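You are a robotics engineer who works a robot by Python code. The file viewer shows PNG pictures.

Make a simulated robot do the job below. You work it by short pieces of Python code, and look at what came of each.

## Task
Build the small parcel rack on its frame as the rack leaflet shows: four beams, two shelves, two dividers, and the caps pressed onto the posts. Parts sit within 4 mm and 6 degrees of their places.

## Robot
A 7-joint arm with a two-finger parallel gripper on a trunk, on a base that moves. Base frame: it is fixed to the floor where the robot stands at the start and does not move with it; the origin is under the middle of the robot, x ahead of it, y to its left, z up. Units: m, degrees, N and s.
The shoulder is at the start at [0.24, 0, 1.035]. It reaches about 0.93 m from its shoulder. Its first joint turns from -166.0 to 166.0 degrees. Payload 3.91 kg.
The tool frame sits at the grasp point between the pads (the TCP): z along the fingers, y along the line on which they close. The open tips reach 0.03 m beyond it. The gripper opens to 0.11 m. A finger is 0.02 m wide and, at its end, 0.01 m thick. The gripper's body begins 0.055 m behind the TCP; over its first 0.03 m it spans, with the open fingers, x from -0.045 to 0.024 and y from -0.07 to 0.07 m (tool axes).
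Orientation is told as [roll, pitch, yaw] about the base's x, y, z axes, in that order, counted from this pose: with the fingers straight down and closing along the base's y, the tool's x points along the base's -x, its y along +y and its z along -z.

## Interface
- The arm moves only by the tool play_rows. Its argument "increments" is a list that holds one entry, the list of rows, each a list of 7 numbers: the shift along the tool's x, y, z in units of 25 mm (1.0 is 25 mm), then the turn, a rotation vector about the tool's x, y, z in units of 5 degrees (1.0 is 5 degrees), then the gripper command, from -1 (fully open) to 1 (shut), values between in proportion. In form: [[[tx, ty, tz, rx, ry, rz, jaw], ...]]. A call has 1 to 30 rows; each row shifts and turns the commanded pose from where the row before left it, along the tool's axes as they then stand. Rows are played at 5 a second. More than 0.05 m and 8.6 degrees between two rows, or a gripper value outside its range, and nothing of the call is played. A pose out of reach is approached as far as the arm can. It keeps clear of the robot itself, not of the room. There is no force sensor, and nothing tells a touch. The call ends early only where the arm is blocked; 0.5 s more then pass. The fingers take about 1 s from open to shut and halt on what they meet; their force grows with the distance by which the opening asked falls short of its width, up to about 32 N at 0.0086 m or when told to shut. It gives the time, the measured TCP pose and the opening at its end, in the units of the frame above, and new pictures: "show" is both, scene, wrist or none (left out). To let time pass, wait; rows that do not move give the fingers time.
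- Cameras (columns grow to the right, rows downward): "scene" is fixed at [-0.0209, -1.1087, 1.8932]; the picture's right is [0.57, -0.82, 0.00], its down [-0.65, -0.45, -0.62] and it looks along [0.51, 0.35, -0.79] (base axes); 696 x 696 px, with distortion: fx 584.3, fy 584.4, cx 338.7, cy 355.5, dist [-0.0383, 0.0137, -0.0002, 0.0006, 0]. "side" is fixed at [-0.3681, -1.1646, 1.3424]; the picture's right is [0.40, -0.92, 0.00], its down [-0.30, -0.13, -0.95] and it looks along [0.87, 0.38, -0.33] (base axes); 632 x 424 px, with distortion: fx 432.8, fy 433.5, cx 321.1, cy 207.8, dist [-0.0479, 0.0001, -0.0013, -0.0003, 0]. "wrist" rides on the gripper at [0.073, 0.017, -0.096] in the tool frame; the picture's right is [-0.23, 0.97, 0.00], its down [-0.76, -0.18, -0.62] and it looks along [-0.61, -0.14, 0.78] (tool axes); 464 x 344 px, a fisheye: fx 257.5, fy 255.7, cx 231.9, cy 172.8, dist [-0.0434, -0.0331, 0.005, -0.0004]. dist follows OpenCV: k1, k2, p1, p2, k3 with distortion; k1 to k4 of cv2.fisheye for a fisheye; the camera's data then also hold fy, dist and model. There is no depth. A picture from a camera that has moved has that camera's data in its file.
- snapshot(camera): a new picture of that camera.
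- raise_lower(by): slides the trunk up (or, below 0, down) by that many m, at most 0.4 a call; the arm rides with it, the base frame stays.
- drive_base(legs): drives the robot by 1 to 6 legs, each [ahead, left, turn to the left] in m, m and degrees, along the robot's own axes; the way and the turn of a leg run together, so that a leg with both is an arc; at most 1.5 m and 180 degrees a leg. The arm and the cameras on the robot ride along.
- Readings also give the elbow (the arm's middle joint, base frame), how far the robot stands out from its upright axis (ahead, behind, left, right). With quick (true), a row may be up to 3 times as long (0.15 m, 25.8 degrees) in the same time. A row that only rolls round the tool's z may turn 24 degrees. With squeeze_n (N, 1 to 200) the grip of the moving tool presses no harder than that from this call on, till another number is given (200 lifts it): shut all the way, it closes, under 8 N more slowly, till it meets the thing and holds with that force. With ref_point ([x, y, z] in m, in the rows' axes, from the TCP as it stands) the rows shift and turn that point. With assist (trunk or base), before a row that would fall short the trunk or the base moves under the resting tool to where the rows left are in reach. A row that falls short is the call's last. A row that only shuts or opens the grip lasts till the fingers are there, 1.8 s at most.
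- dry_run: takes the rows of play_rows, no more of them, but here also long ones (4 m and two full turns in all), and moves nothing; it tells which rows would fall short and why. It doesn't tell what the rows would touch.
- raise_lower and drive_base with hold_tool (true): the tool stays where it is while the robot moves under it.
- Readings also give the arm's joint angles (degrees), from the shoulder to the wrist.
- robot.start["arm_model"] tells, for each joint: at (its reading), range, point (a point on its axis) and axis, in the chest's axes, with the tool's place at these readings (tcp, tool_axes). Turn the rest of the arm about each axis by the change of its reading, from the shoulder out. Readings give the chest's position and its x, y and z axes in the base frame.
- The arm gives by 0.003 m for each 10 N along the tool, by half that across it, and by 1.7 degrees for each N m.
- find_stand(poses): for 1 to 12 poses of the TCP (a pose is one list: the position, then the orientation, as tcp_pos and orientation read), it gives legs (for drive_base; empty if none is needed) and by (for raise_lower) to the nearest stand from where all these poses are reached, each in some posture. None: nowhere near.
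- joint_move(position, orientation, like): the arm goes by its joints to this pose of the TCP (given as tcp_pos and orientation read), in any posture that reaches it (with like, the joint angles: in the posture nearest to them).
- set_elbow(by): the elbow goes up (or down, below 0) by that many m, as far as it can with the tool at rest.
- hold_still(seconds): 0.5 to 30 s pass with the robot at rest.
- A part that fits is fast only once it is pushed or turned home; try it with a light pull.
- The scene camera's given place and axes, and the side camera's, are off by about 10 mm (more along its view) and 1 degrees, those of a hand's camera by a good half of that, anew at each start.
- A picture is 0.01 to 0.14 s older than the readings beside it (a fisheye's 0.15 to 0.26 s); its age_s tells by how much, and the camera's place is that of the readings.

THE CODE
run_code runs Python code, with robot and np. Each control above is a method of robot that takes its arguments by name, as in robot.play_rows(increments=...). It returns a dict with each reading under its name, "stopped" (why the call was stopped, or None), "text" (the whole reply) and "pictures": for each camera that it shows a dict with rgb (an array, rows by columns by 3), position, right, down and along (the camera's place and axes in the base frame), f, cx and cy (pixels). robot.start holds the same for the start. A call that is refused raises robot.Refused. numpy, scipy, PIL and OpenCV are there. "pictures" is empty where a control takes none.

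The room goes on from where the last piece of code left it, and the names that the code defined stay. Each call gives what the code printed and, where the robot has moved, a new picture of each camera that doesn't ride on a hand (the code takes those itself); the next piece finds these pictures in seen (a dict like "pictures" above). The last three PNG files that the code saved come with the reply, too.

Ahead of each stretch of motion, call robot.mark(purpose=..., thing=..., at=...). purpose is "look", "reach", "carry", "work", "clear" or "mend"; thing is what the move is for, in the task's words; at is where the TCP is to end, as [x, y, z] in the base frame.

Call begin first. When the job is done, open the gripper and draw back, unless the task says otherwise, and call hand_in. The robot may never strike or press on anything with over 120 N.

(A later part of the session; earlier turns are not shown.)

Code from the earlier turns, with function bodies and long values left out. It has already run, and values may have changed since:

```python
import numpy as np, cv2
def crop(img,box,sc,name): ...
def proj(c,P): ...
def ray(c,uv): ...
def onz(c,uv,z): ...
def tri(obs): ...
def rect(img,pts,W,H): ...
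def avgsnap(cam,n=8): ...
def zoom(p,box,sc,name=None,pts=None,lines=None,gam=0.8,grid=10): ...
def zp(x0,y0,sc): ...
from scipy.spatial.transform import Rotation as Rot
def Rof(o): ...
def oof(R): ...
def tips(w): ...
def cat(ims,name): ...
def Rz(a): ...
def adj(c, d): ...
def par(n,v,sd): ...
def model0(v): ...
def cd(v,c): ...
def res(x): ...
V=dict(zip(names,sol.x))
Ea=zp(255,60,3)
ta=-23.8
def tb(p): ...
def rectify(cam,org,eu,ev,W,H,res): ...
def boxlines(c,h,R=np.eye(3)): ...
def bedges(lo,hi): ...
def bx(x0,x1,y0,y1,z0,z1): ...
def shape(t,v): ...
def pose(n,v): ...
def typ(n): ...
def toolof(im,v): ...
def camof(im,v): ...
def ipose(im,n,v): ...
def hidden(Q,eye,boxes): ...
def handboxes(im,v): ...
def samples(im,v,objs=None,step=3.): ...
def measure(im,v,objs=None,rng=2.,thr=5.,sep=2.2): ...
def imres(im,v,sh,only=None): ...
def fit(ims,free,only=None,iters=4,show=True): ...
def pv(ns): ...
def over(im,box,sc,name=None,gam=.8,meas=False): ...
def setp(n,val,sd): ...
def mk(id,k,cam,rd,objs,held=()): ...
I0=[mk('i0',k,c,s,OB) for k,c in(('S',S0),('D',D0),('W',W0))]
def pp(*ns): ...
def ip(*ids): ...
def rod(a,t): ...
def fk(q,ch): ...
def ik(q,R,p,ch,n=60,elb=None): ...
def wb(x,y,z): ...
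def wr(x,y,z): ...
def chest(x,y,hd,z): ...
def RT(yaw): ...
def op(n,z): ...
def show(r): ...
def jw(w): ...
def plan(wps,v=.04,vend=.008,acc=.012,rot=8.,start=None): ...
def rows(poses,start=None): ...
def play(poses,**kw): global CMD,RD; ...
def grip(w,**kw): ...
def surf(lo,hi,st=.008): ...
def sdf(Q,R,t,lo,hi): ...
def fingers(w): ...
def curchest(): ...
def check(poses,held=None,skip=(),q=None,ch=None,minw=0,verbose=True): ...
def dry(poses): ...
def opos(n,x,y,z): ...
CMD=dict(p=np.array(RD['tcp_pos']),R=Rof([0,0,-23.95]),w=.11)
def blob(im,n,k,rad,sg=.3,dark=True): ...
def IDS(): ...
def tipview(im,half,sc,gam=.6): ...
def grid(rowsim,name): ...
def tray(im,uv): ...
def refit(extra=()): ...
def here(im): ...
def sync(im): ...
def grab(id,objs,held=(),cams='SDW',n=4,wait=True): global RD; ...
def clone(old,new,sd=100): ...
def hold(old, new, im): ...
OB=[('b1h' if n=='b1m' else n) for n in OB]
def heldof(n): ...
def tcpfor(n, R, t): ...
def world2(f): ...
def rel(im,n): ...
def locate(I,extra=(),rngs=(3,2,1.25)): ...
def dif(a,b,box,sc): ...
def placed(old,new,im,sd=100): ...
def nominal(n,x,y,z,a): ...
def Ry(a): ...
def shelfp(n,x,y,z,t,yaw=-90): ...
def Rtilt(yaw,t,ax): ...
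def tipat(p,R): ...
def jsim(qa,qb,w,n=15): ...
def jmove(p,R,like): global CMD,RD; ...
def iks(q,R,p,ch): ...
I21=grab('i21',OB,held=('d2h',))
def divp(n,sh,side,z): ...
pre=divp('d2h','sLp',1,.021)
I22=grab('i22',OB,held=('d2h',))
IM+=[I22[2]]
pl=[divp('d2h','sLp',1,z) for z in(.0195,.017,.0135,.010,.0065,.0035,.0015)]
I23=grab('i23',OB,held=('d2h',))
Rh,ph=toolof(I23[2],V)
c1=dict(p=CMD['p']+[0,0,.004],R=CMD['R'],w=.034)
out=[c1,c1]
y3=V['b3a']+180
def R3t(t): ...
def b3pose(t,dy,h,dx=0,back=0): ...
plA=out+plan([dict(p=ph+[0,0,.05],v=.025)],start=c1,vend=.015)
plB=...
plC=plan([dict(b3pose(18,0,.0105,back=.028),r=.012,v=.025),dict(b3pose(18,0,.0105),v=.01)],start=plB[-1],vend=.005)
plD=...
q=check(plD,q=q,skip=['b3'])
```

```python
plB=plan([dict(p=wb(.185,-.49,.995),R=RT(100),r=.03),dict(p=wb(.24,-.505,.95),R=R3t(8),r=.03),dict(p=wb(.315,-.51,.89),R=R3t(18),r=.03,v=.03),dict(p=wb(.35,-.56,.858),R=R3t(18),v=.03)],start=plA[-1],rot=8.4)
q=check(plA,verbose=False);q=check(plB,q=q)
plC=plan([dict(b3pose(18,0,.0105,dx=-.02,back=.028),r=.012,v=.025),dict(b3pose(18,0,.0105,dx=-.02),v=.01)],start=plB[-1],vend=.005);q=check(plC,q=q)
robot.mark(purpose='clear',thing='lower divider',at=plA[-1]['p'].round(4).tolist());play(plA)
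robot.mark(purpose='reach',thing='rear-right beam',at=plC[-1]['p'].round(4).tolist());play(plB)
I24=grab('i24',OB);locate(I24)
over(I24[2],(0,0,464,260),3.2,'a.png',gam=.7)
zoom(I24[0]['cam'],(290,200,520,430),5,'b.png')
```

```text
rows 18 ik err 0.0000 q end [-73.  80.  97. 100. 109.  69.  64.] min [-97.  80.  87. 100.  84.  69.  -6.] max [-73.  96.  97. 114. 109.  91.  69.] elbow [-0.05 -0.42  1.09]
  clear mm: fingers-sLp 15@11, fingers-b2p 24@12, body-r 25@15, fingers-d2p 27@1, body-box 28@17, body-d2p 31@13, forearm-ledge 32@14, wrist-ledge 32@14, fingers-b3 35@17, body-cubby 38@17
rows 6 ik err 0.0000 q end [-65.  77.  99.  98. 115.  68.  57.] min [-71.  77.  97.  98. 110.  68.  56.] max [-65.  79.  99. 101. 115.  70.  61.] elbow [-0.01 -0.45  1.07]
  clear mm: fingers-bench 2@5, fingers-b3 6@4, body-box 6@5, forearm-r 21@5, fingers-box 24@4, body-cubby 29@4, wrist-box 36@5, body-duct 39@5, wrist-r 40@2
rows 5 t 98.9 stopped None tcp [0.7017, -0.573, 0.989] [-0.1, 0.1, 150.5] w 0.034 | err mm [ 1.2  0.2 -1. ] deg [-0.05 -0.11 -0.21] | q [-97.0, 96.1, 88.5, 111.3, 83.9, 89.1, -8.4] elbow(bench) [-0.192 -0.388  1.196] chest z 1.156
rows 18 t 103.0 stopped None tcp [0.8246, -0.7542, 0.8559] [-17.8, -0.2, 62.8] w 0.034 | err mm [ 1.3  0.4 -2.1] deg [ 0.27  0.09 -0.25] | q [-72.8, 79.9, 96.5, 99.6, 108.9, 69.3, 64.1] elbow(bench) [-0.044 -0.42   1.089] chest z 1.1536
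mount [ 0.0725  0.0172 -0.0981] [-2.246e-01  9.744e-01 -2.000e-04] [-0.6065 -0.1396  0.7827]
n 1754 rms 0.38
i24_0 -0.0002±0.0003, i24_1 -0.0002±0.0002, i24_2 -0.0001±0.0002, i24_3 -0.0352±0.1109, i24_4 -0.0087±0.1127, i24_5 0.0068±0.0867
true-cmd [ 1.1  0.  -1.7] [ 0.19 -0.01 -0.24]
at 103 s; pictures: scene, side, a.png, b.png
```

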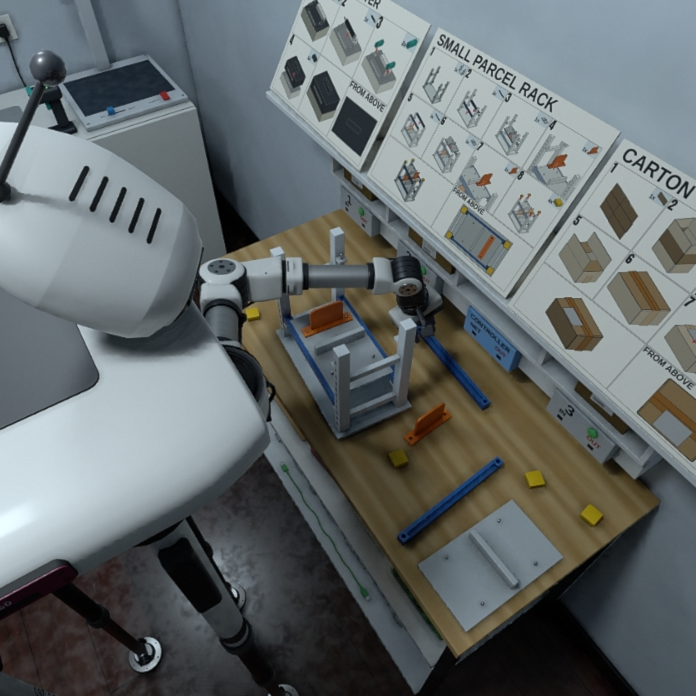

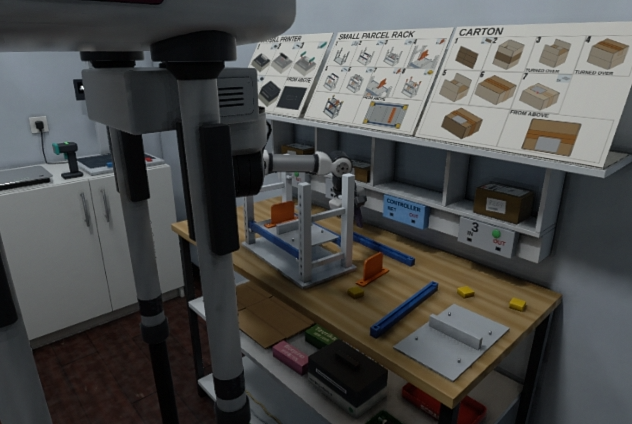

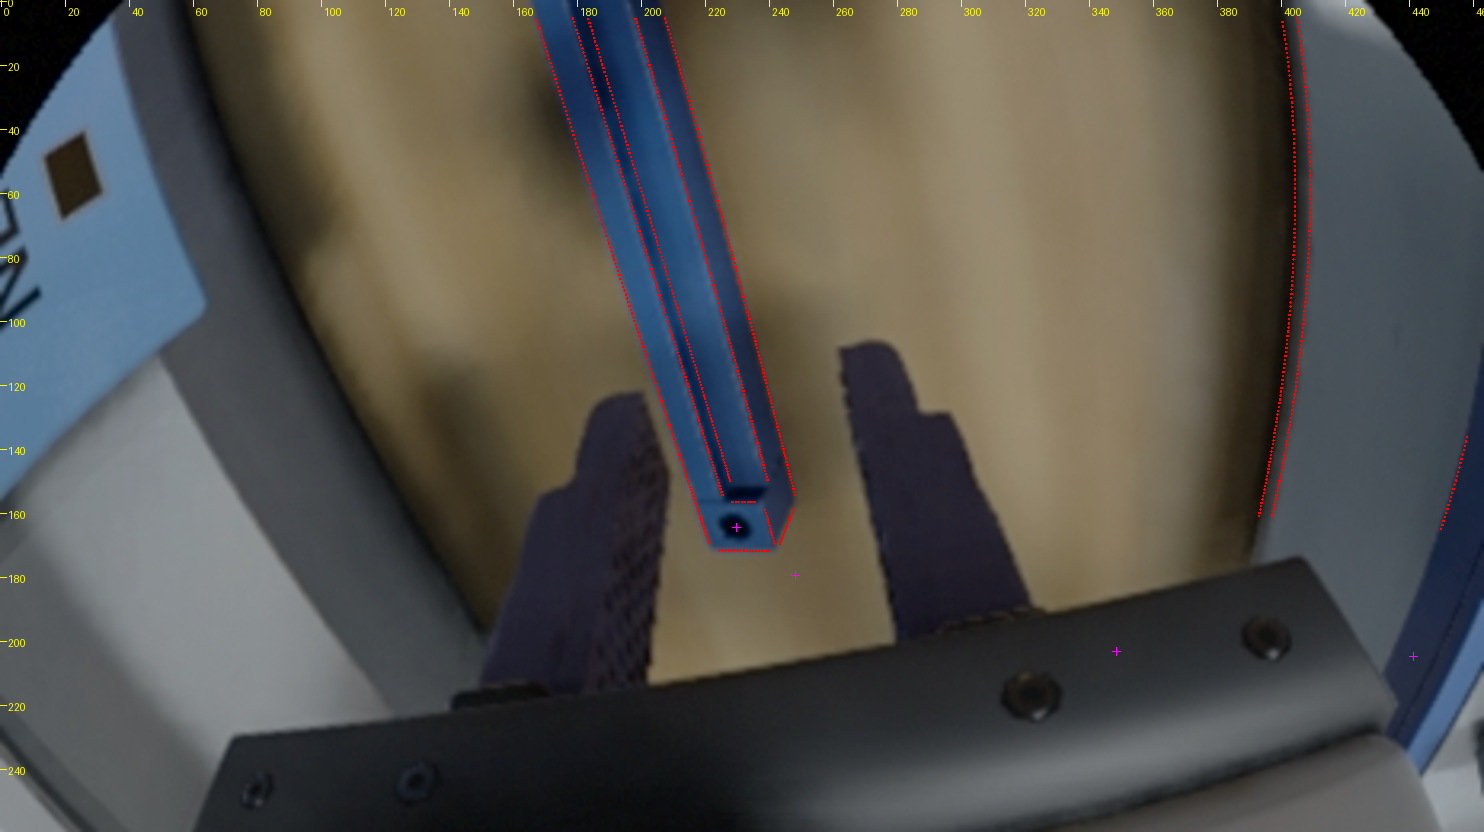

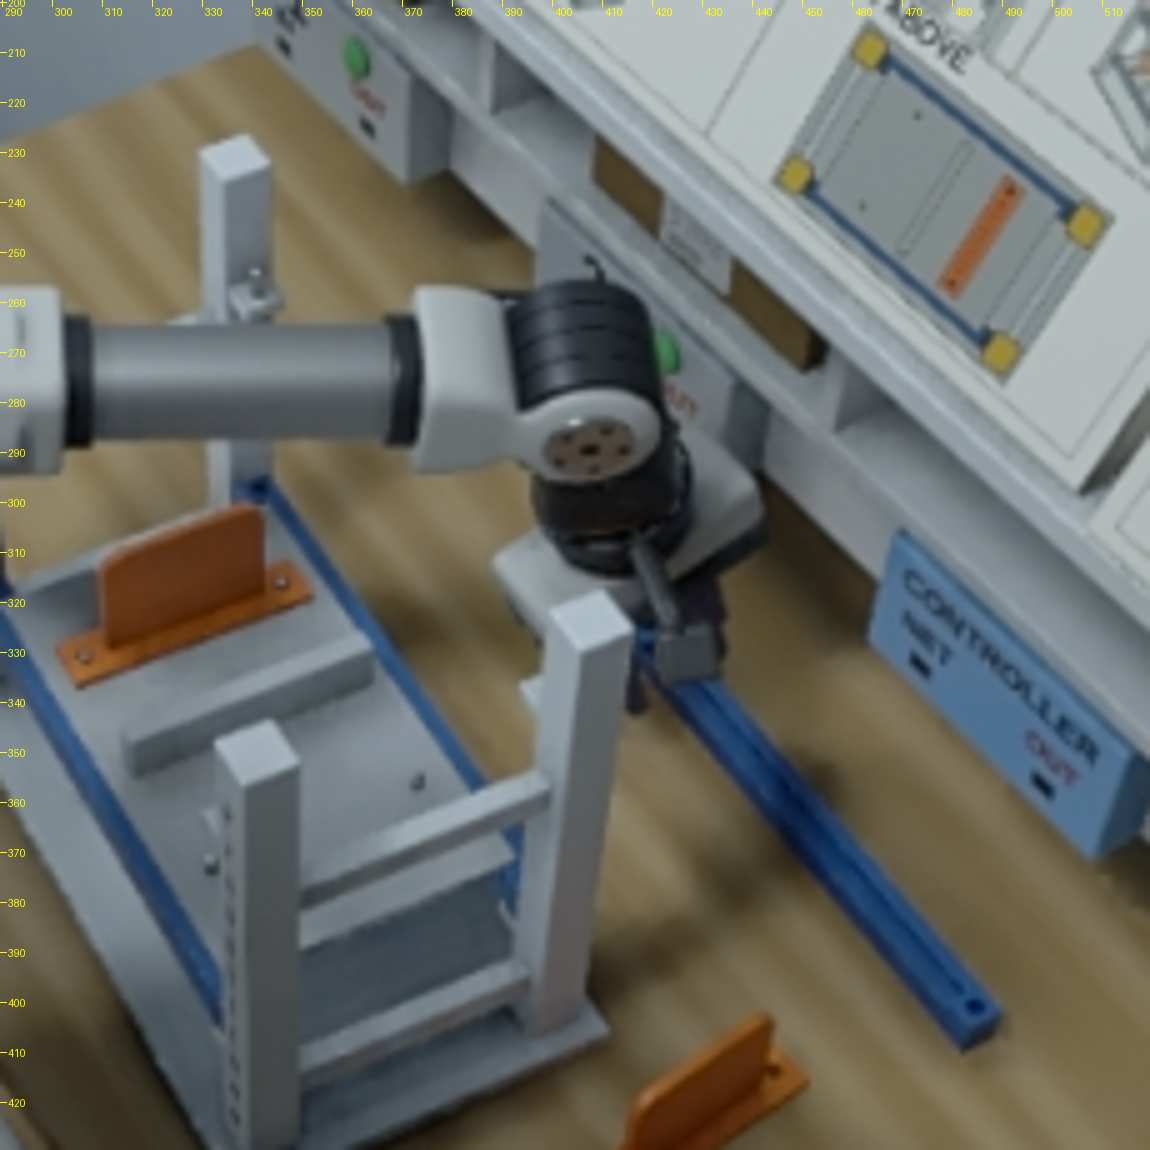

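```python
p,e=tri([(camof(I24[2],V),(64.7,94.5)),(camof(I0[0],V),Ea(626,802))]);print('box corner',tb(p).round(4),e)
assert tb(p)[0]>.412
sync(I24[2])
plC=plan([dict(b3pose(18,0,.011,dx=-.02,back=.028),r=.012,v=.025),dict(b3pose(18,0,.011,dx=-.02),v=.01)],vend=.005)
plD=[dict(b3pose(t,dy,h,dx=-.02),w=.034) for t,dy,h in((17,-.002,.0105),(15,-.007,.0095),(12,-.013,.008),(8.5,-.02,.0066),(4,-.028,.005),(1,-.033,.004),(0,-.035,.0038))]
check(plC+plD,skip=['b3'])
play(plC+plD)
clone('b3','b3m');d=Rz(V['b3a'])@[0,-.027,0];V['b3mx']+=d[0];V['b3my']+=d[1];OB[OB.index('b3')]='b3m'
I25=grab('i25',OB)
over(I25[2],(0,0,464,260),3.2,'a.png',gam=.7)
over(I25[0],(370,260,520,430),7,'b.png')
```

```text
box corner [ 0.4184 -0.622   0.8778] [array([-0.6,  1.6]), array([0. , 0.4])]
sync [ 1.1  0.  -1.7] [ 0.19 -0.01 -0.24]
rows 13 ik err 0.0000 q end [-60.  79.  99.  90. 101.  81.  61.] min [-72.  77.  97.  90. 101.  68.  56.] max [-60.  80.  99. 101. 114.  81.  62.] elbow [ 0.03 -0.46  1.08]
  clear mm: fingers-bench 2@8, body-box 6@5, forearm-r 21@5, fingers-box 24@4, wrist-box 25@12, body-cubby 29@4, forearm-cubby 30@12, wrist-cubby 30@12, body-duct 39@5, wrist-r 40@2
rows 13 t 106.5 stopped None tcp [0.7963, -0.8072, 0.8163] [-0.1, 0.2, 63.2] w 0.034 | err mm [0.3 0.1 2.3] deg [-0.22  0.    0.15] | q [-59.5, 79.7, 99.4, 89.8, 100.3, 80.5, 61.3] elbow(bench) [ 0.029 -0.463  1.083] chest z 1.1535
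mount [ 0.0717  0.0165 -0.0965] [-0.2269  0.974  -0.0013] [-0.6084 -0.1406  0.781 ]
at 107 s; pictures: scene, side, a.png, b.png
```

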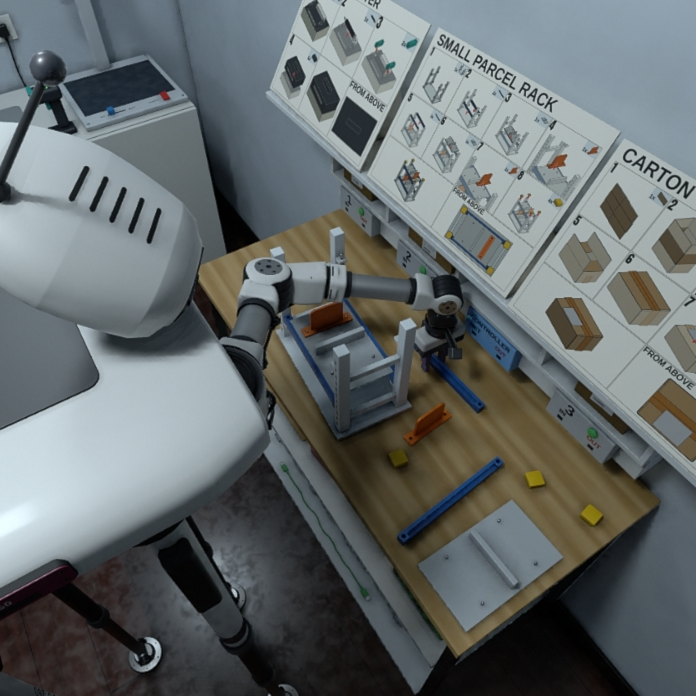

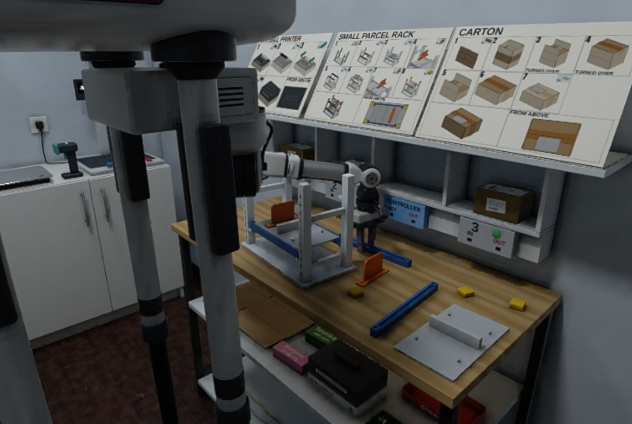

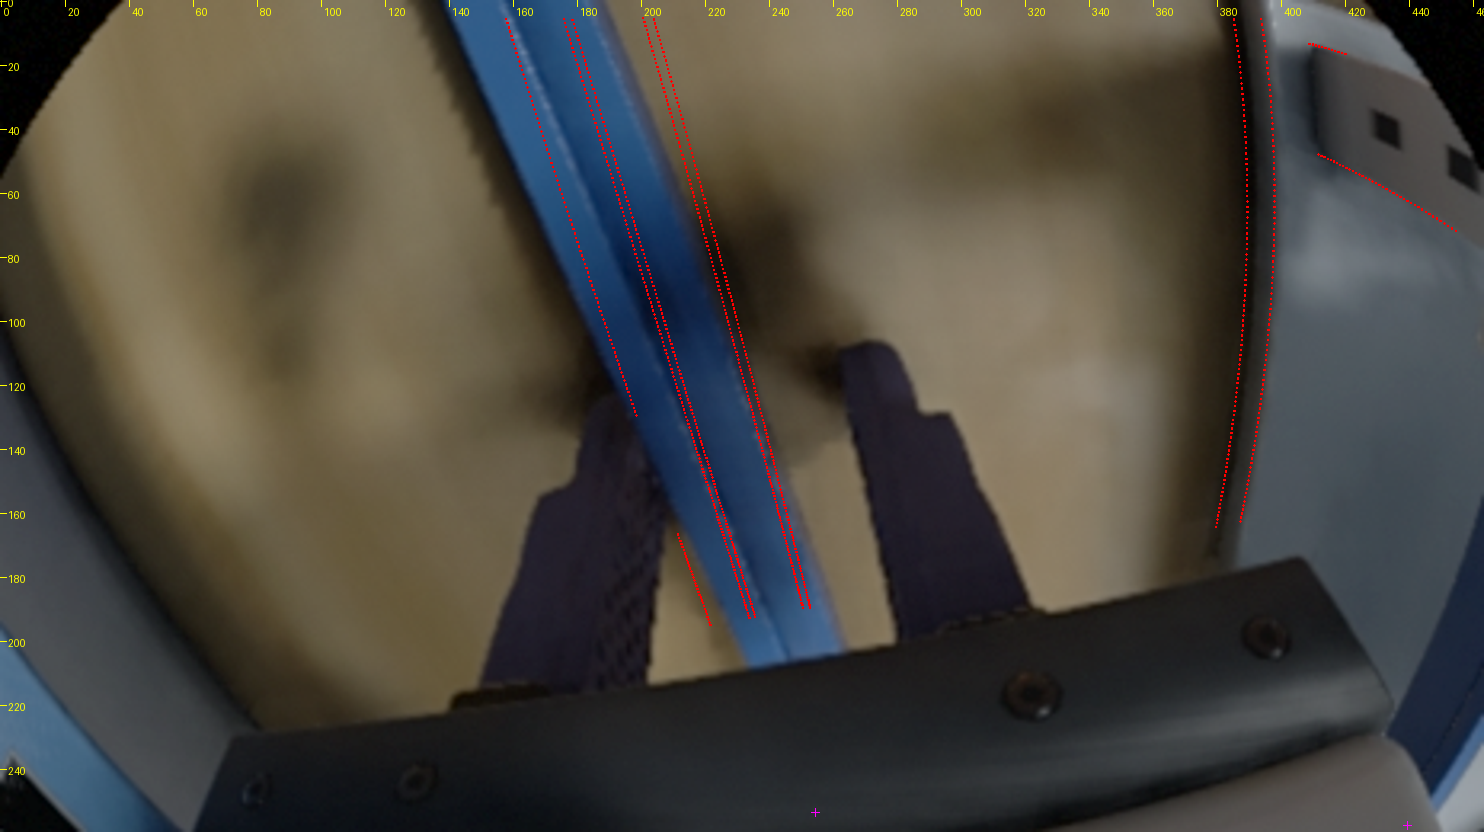

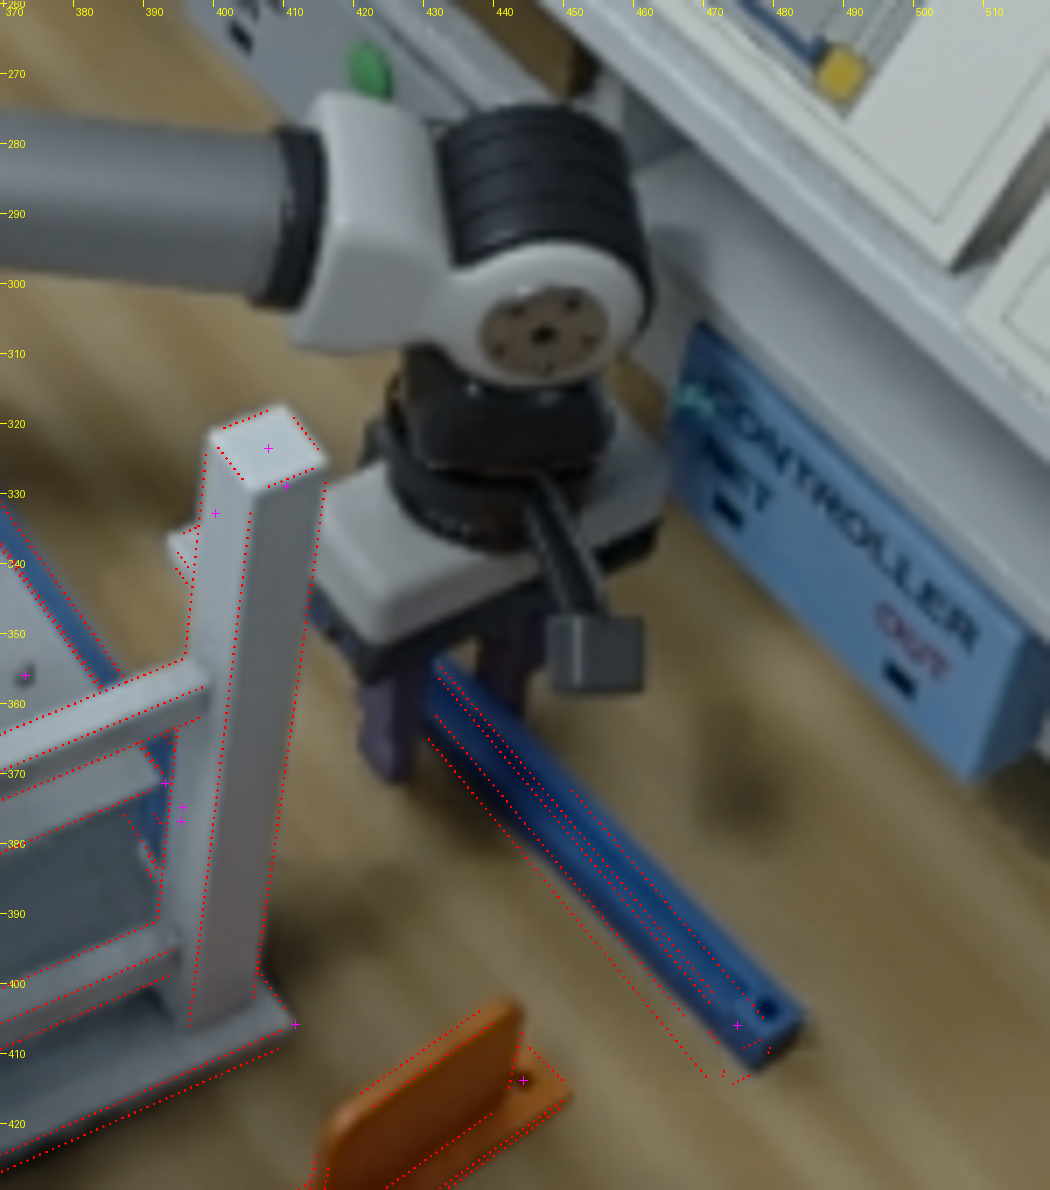

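```python
grip(0)
OB[OB.index('b3m')]='b3h'
I26=grab('i26',OB,held=('b3h',))
for a,x,sd in zip('xyzrpa',(-.02,0,-.0345,0,0,180),(.003,.0005,.001,.3,.4,.7)): setp('b3h'+a,x,sd)
blob(I26[0],'b3h','h+',3,.2)
locate(I26,pp('b3h'))
over(I26[2],(0,0,464,260),3.2,'a.png',gam=.7)
cat([over(I26[0],(400,330,500,430),8),over(I26[1],(345,210,425,280),9)],'b.png')
```

```text
rows 1 t 107.7 stopped None tcp [0.7964, -0.807, 0.8165] [-0.2, 0.1, 63.2] w 0.0175 | err mm [0.4 0.3 2.5] deg [-0.18 -0.13  0.15] | q [-59.5, 79.7, 99.4, 89.8, 100.3, 80.5, 61.3] elbow(bench) [ 0.029 -0.463  1.083] chest z 1.1535
mount [ 0.0717  0.0165 -0.0966] [-0.2265  0.974  -0.0011] [-0.6084 -0.1406  0.781 ]
i26 S b3h h+ [471.74 407.73] moved [-0.39  0.93]
n 1470 rms 0.4
i26_0 -0.0001±0.0002, i26_1 -0.0000±0.0003, i26_2 -0.0012±0.0004, i26_3 0.0087±0.1151, i26_4 -0.0220±0.1163, i26_5 -0.0052±0.1065, b3hx -0.0207±0.0005, b3hy 0.0001±0.0002, b3ha 179.6512±0.1723, b3hz -0.0353±0.0007, b3hr 0.0582±0.2915, b3hp 0.1393±0.3077
true-cmd [0.3 0.3 1.3] [-0.17 -0.16  0.15]
at 108 s; pictures: scene, side, a.png, b.png
```

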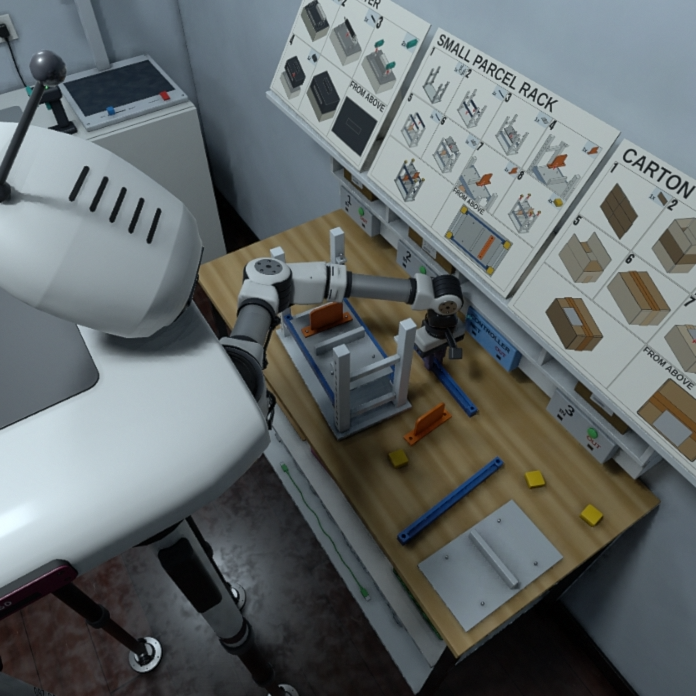

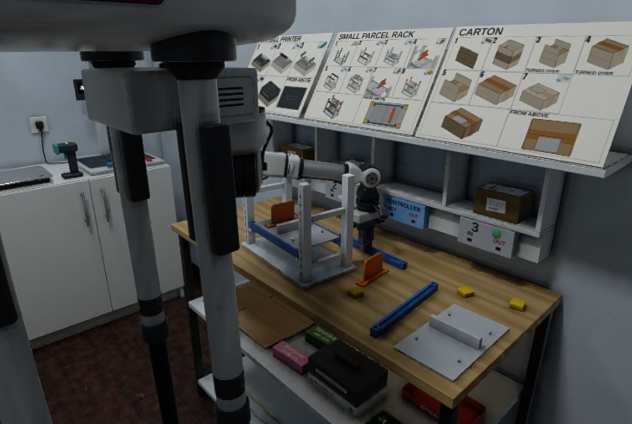

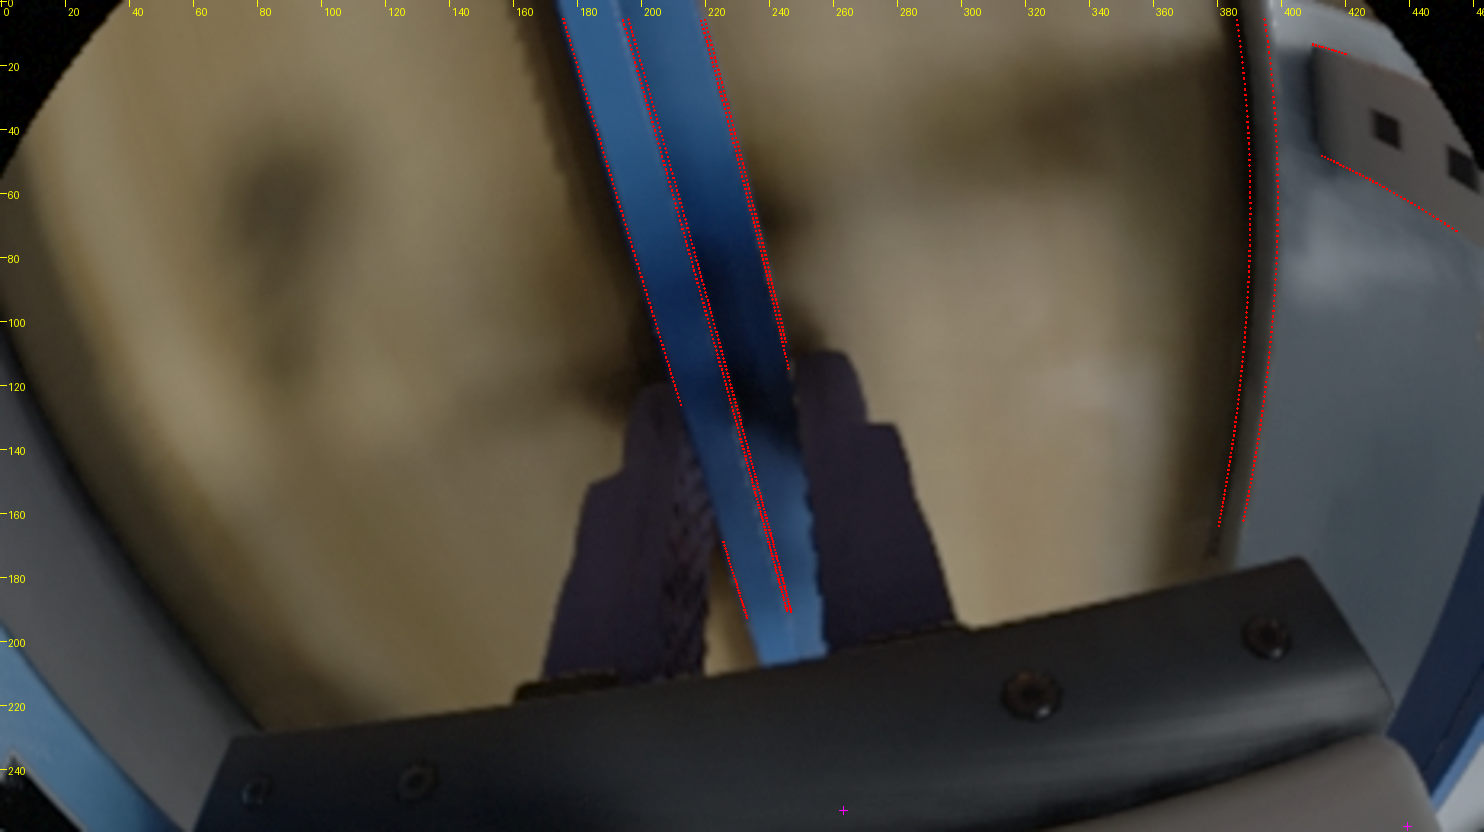

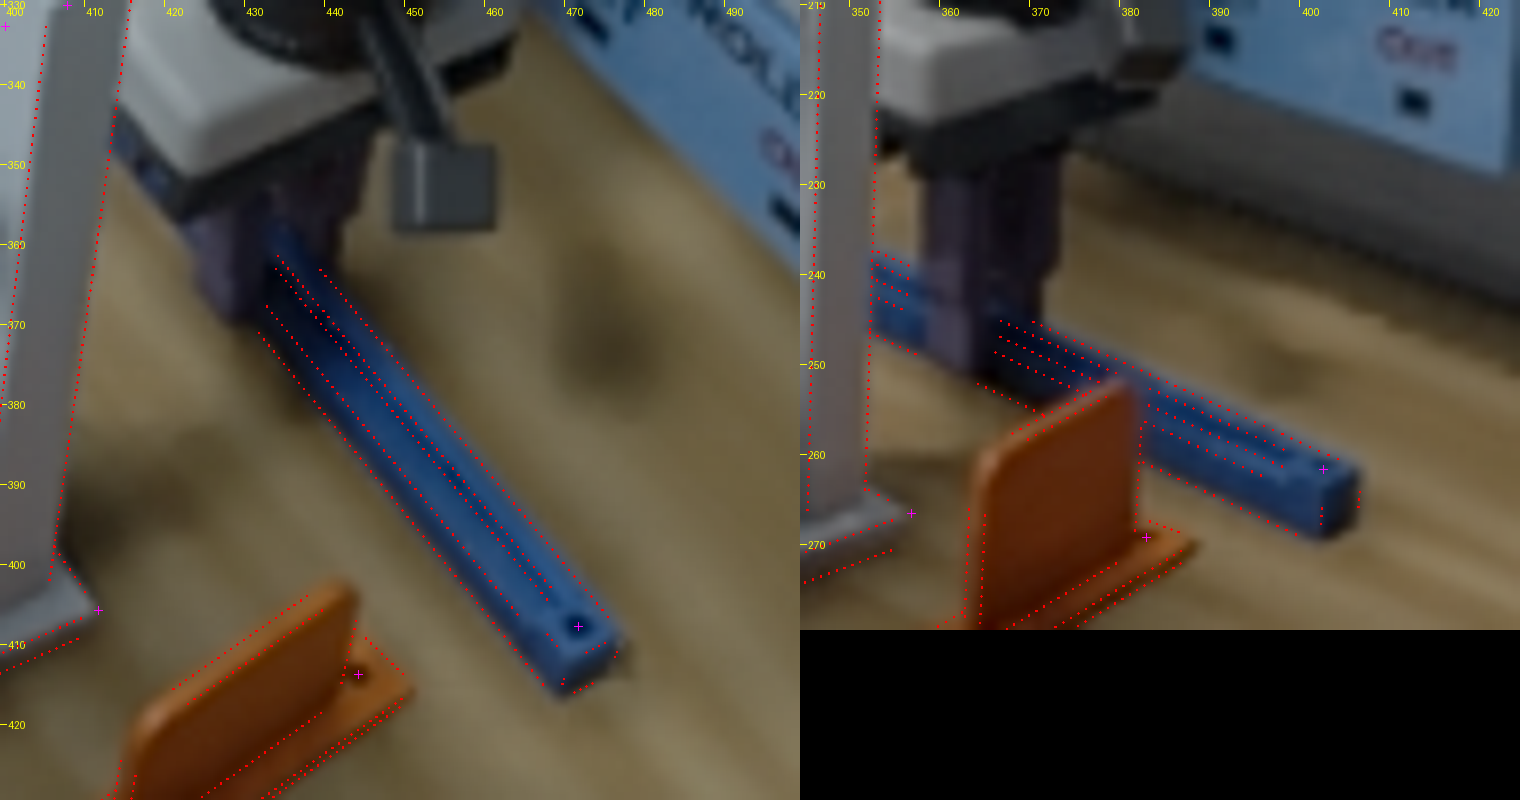

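```python
sync(I26[2]);ra=V['ra'];setp('b3hr',0,.2)
def beamp(n,x,y,z,t=0,yaw=-90): return dict(tcpfor(n,Rz(V['ra'])@Ry(-t)@Rz(yaw),wr(x,y,z)),w=0)
rel(I26[0],'b3h')
wps=[dict(p=CMD['p']+[0,0,.024],r=.015,v=.02),dict(beamp('b3h',.165,-.01,.035,5),r=.035,v=.035),dict(beamp('b3h',.116,0,.11,12),r=.03,v=.03),dict(beamp('b3h',.101,0,.237,10),v=.03)]
pl=plan(wps,vend=.005);q=check(pl,held=heldof('b3h'),minw=.018)
pl2=plan([dict(beamp('b3h',.085,0,.236,3),r=.004,v=.008),dict(beamp('b3h',.07,0,.235,0),r=.003,v=.008),dict(beamp('b3h',.07,0,.2095),v=.004)],vend=.003,acc=.004,start=pl[-1]);q=check(pl2,held=heldof('b3h'),minw=.018,q=q);dry(pl+pl2)
```

```text
sync [0.3 0.3 1.3] [-0.17 -0.16  0.15]
b3h in rack frame mm [ 197.2 -113.2   -0.2] rpy [ 2.200e-01  6.000e-02 -8.791e+01]
rows 13 ik err 0.0000 q end [-86.  96.  80. 107.  84.  89.  74.] min [-86.  81.  80.  91.  84.  78.  61.] max [-60.  96.  98. 108.  99.  89.  74.] elbow [-0.12 -0.4   1.2 ]
  clear mm: held-r 7@12, body-ledge 10@12, body-box 13@0, held-bench 16@0, forearm-ledge 20@5, wrist-ledge 20@5, fingers-bench 21@0, body-cubby 22@1, body-leaflets 23@12, wrist-box 25@0, body-d2p 27@6, fingers-b2p 29@6, wrist-cubby 30@0, forearm-cubby 31@0, held-d1 33@2, body-sLp 37@4, fingers-sLp 37@6, held-b2p 39@6, body-r 40@4
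rows 14 ik err 0.0000 q end [-85.  97.  84. 106.  82.  94.  74.] min [-86.  96.  80. 104.  80.  89.  74.] max [-84.  98.  84. 106.  83.  96.  74.] elbow [-0.12 -0.4   1.2 ]
  clear mm: held-r -2@13, body-ledge 11@0, body-leaflets 23@3, wrist-ledge 31@3
dry: every row is in reach
at 108 s; pictures: scene, side
```

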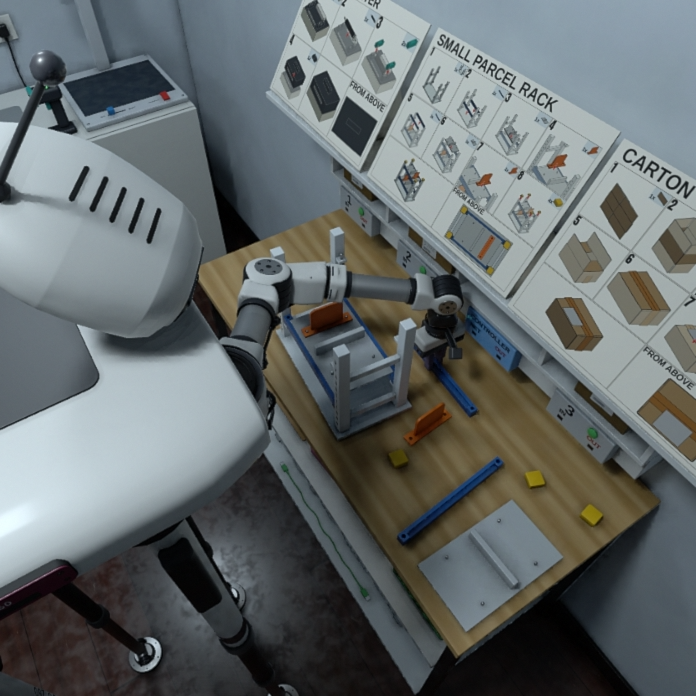

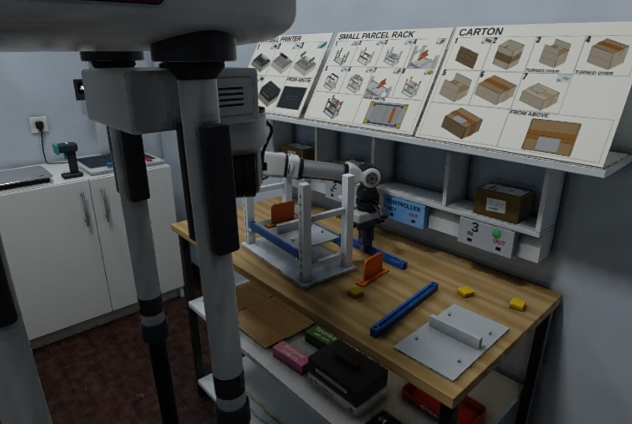

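```python
wps=[dict(p=CMD['p']+[0,0,.024]+Rz(ta)@[-.005,0,0],r=.015,v=.02),dict(beamp('b3h',.165,-.01,.035,6),r=.035,v=.035),dict(beamp('b3h',.117,0,.11,15),r=.03,v=.03),dict(beamp('b3h',.1035,0,.237,15),v=.03)]
pl=plan(wps,vend=.005);q=check(pl,held=heldof('b3h'),minw=.018)
robot.mark(purpose='carry',thing='upper rear beam',at=beamp('b3h',.07,0,.213)['p'].round(4).tolist())
play(pl)
I27=grab('i27',OB,held=('b3h',));locate(I27,pp('b3h'));rel(I27[0],'b3h')
over(I27[2],(0,0,464,260),3.2,'a.png',gam=.7)
cat([over(I27[0],(320,215,430,350),7),over(I27[1],(270,140,365,215),8)],'b.png')
```

```text
rows 13 ik err 0.0000 q end [-89.  94.  79. 110.  86.  84.  74.] min [-89.  81.  79.  92.  86.  76.  61.] max [-61.  94.  98. 110. 100.  84.  74.] elbow [-0.14 -0.39  1.19]
  clear mm: held-r 8@12, held-bench 15@0, body-box 16@0, body-ledge 17@12, fingers-bench 21@0, body-d2p 22@6, body-cubby 26@0, forearm-ledge 26@5, wrist-ledge 26@5, wrist-box 28@0, fingers-b2p 30@6, held-d1 31@2, body-leaflets 32@12, wrist-cubby 33@0, forearm-cubby 34@0, body-sLp 35@4, fingers-sLp 37@6, body-r 38@4, held-b2p 40@6
rows 13 t 111.3 stopped None tcp [0.764, -0.6574, 1.0514] [-14.6, 0.3, 60.9] w 0.0175 | err mm [1.3 1.  0.1] deg [ 0.13  0.39 -0.16] | q [-88.3, 93.5, 78.4, 109.3, 86.6, 85.5, 73.8] elbow(bench) [-0.135 -0.394  1.184] chest z 1.1558
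mount [ 0.0732  0.018  -0.0964] [-2.285e-01  9.735e-01  7.000e-04] [-0.6066 -0.143   0.7821]
n 1980 rms 0.39
i27_0 -0.0011±0.0003, i27_1 -0.0003±0.0003, i27_2 -0.0003±0.0003, i27_3 0.1649±0.0709, i27_4 0.0079±0.0729, i27_5 0.0620±0.0658, b3hx -0.0204±0.0008, b3hy 0.0003±0.0001, b3ha 179.7103±0.1286, b3hz -0.0343±0.0006, b3hr 0.0002±0.1978, b3hp 0.1069±0.2628
true-cmd [ 0.5  0.4 -0.3] [0.16 0.35 0.  ]
b3h in rack frame mm [103.1   0.9 237.6] rpy [ 1.461e+01 -8.000e-02 -8.995e+01]
at 112 s; pictures: scene, side, a.png, b.png
```

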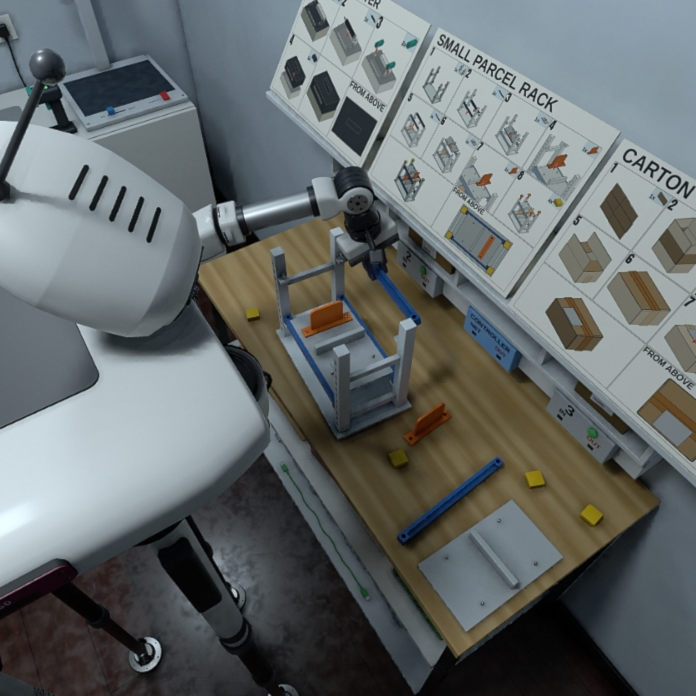

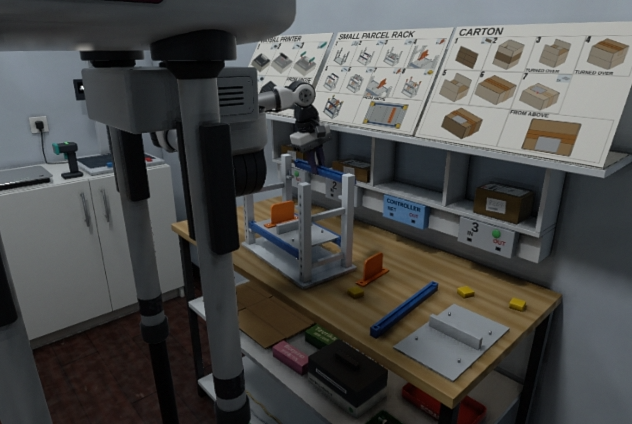

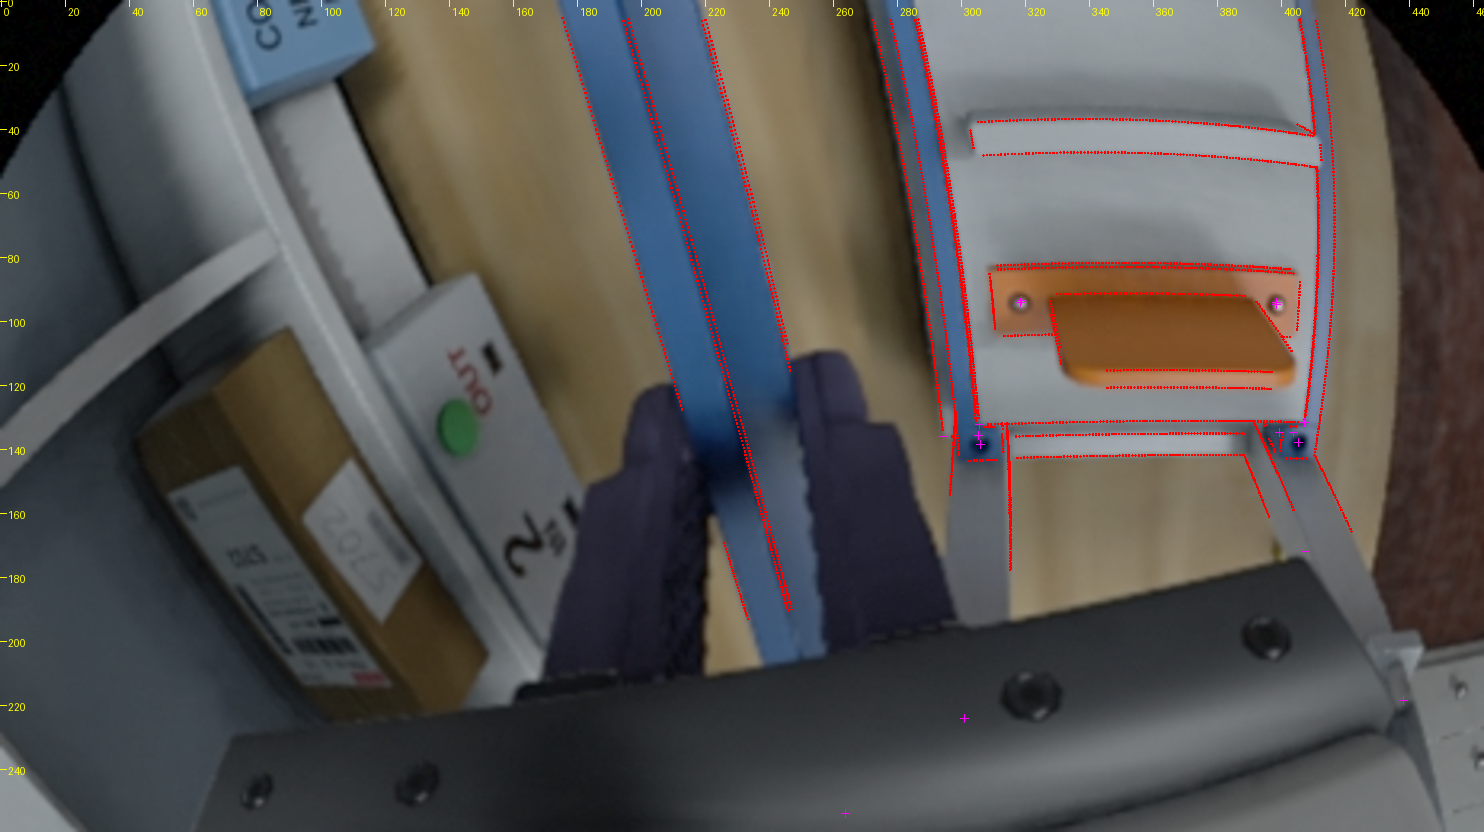

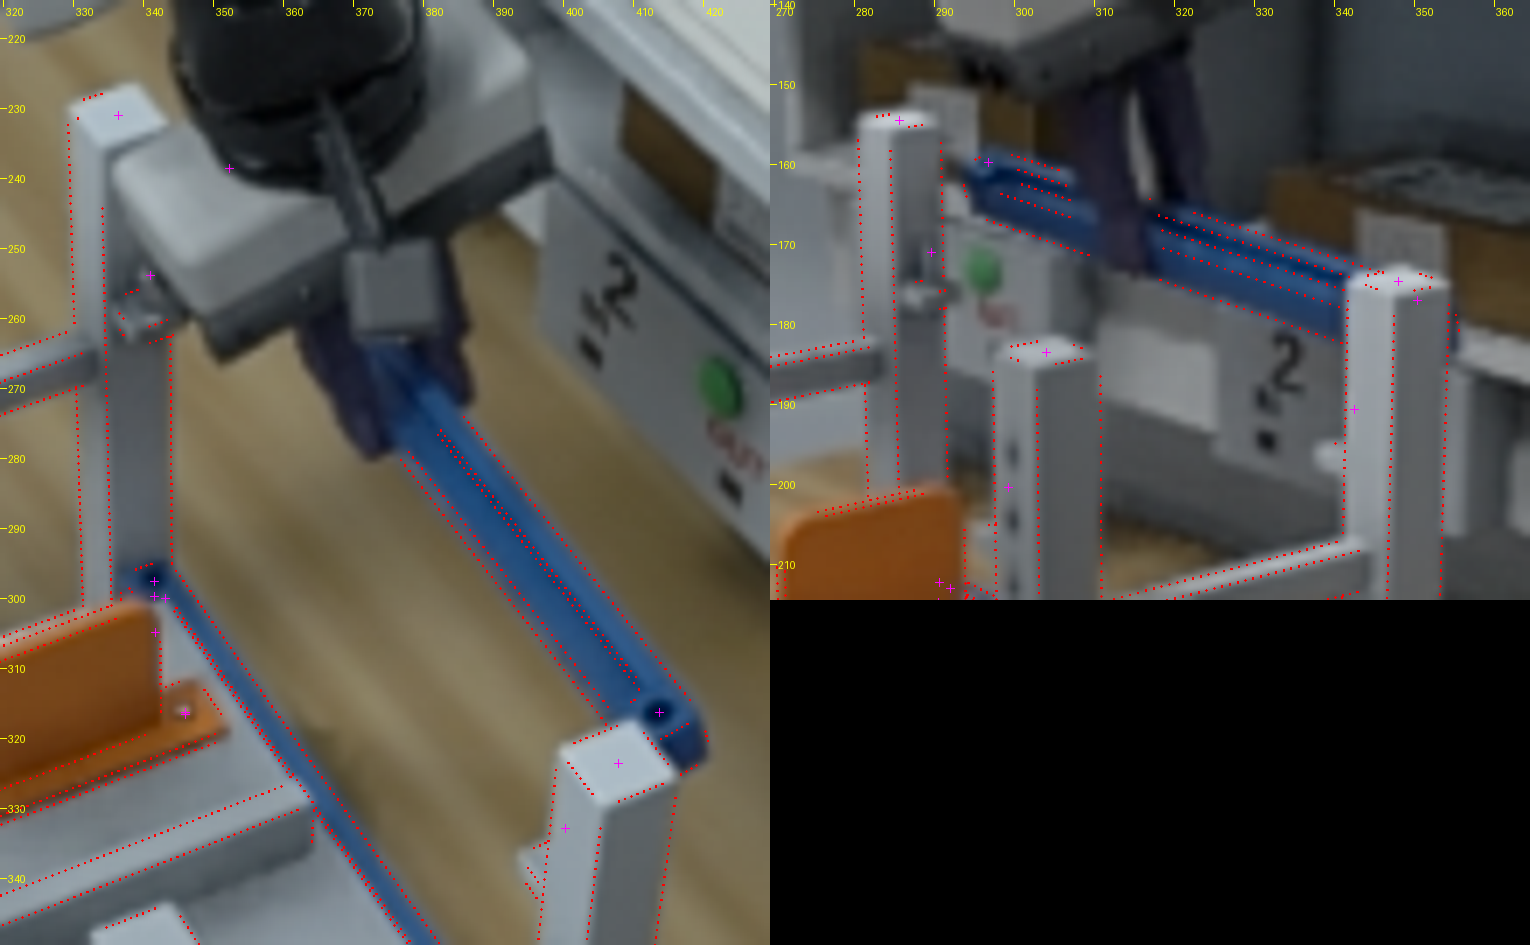

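```python
blob(I27[0],'b3h','h+',3,.2)
fit(I26+I27,pp('b3h')+ip('i26','i27'));pv(pp('b3h'));rel(I27[0],'b3h');sync(I27[2])
pl=plan([dict(beamp('b3h',.099,0,.237,14),r=.001,v=.004),dict(beamp('b3h',.085,0,.236,8),r=.004,v=.008),dict(beamp('b3h',.0703,0,.2325,0),v=.008)],vend=.003,acc=.005,rot=20);q=check(pl,held=heldof('b3h'),minw=.018)
play(pl)
I28=grab('i28',OB,held=('b3h',));locate(I28,pp('b3h'));rel(I28[0],'b3h')
over(I28[2],(0,0,464,260),3.2,'a.png',gam=.7)
cat([over(I28[0],(310,215,420,350),7),over(I28[1],(270,140,365,215),8)],'b.png')
```

```text
i27 S b3h h+ [413.54 316.34] moved [-0.18  0.02]
n 3452 rms 0.4
b3hx -0.0205±0.0005, b3hy 0.0002±0.0001, b3ha 179.6850±0.1025, b3hz -0.0347±0.0005, b3hr 0.0232±0.1965, b3hp 0.1474±0.2205
b3h in rack frame mm [103.1   0.9 237.4] rpy [ 1.467e+01 -8.000e-02 -8.996e+01]
sync [ 0.5  0.6 -0.1] [0.1  0.34 0.  ]
rows 5 ik err 0.0000 q end [-84.  98.  82. 105.  80.  96.  74.] min [-88.  94.  79. 105.  80.  86.  74.] max [-84.  98.  82. 110.  86.  96.  74.] elbow [-0.11 -0.4   1.21]
  clear mm: held-r 2@3, body-ledge 19@0, body-leaflets 31@4, wrist-ledge 36@4
rows 5 t 113.0 stopped None tcp [0.7418, -0.6479, 1.0477] [-0.3, 0.1, 61.0] w 0.0175 | err mm [ 0.  -1.   0.4] deg [-0.12 -0.31 -0.07] | q [-84.5, 97.7, 81.7, 104.9, 80.4, 95.8, 74.0] elbow(bench) [-0.113 -0.399  1.21 ] chest z 1.1558
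mount [ 0.0715  0.0184 -0.097 ] [-2.280e-01  9.737e-01  9.000e-04] [-0.6035 -0.1421  0.7845]
n 1867 rms 0.4
i28_0 -0.0004±0.0003, i28_1 -0.0002±0.0002, i28_2 -0.0006±0.0004, i28_3 0.0182±0.0771, i28_4 0.0361±0.0872, i28_5 0.0464±0.0705, b3hx -0.0200±0.0030, b3hy 0.0003±0.0001, b3ha 179.7928±0.1515, b3hz -0.0345±0.0006, b3hr 0.0358±0.1971, b3hp 0.1104±0.3195
true-cmd [-0.3 -1.1 -0.1] [ 0.08 -0.37  0.07]
b3h in rack frame mm [ 70.6  -0.4 232.5] rpy [  0.3    0.21 -89.82]
at 114 s; pictures: scene, side, a.png, b.png
```

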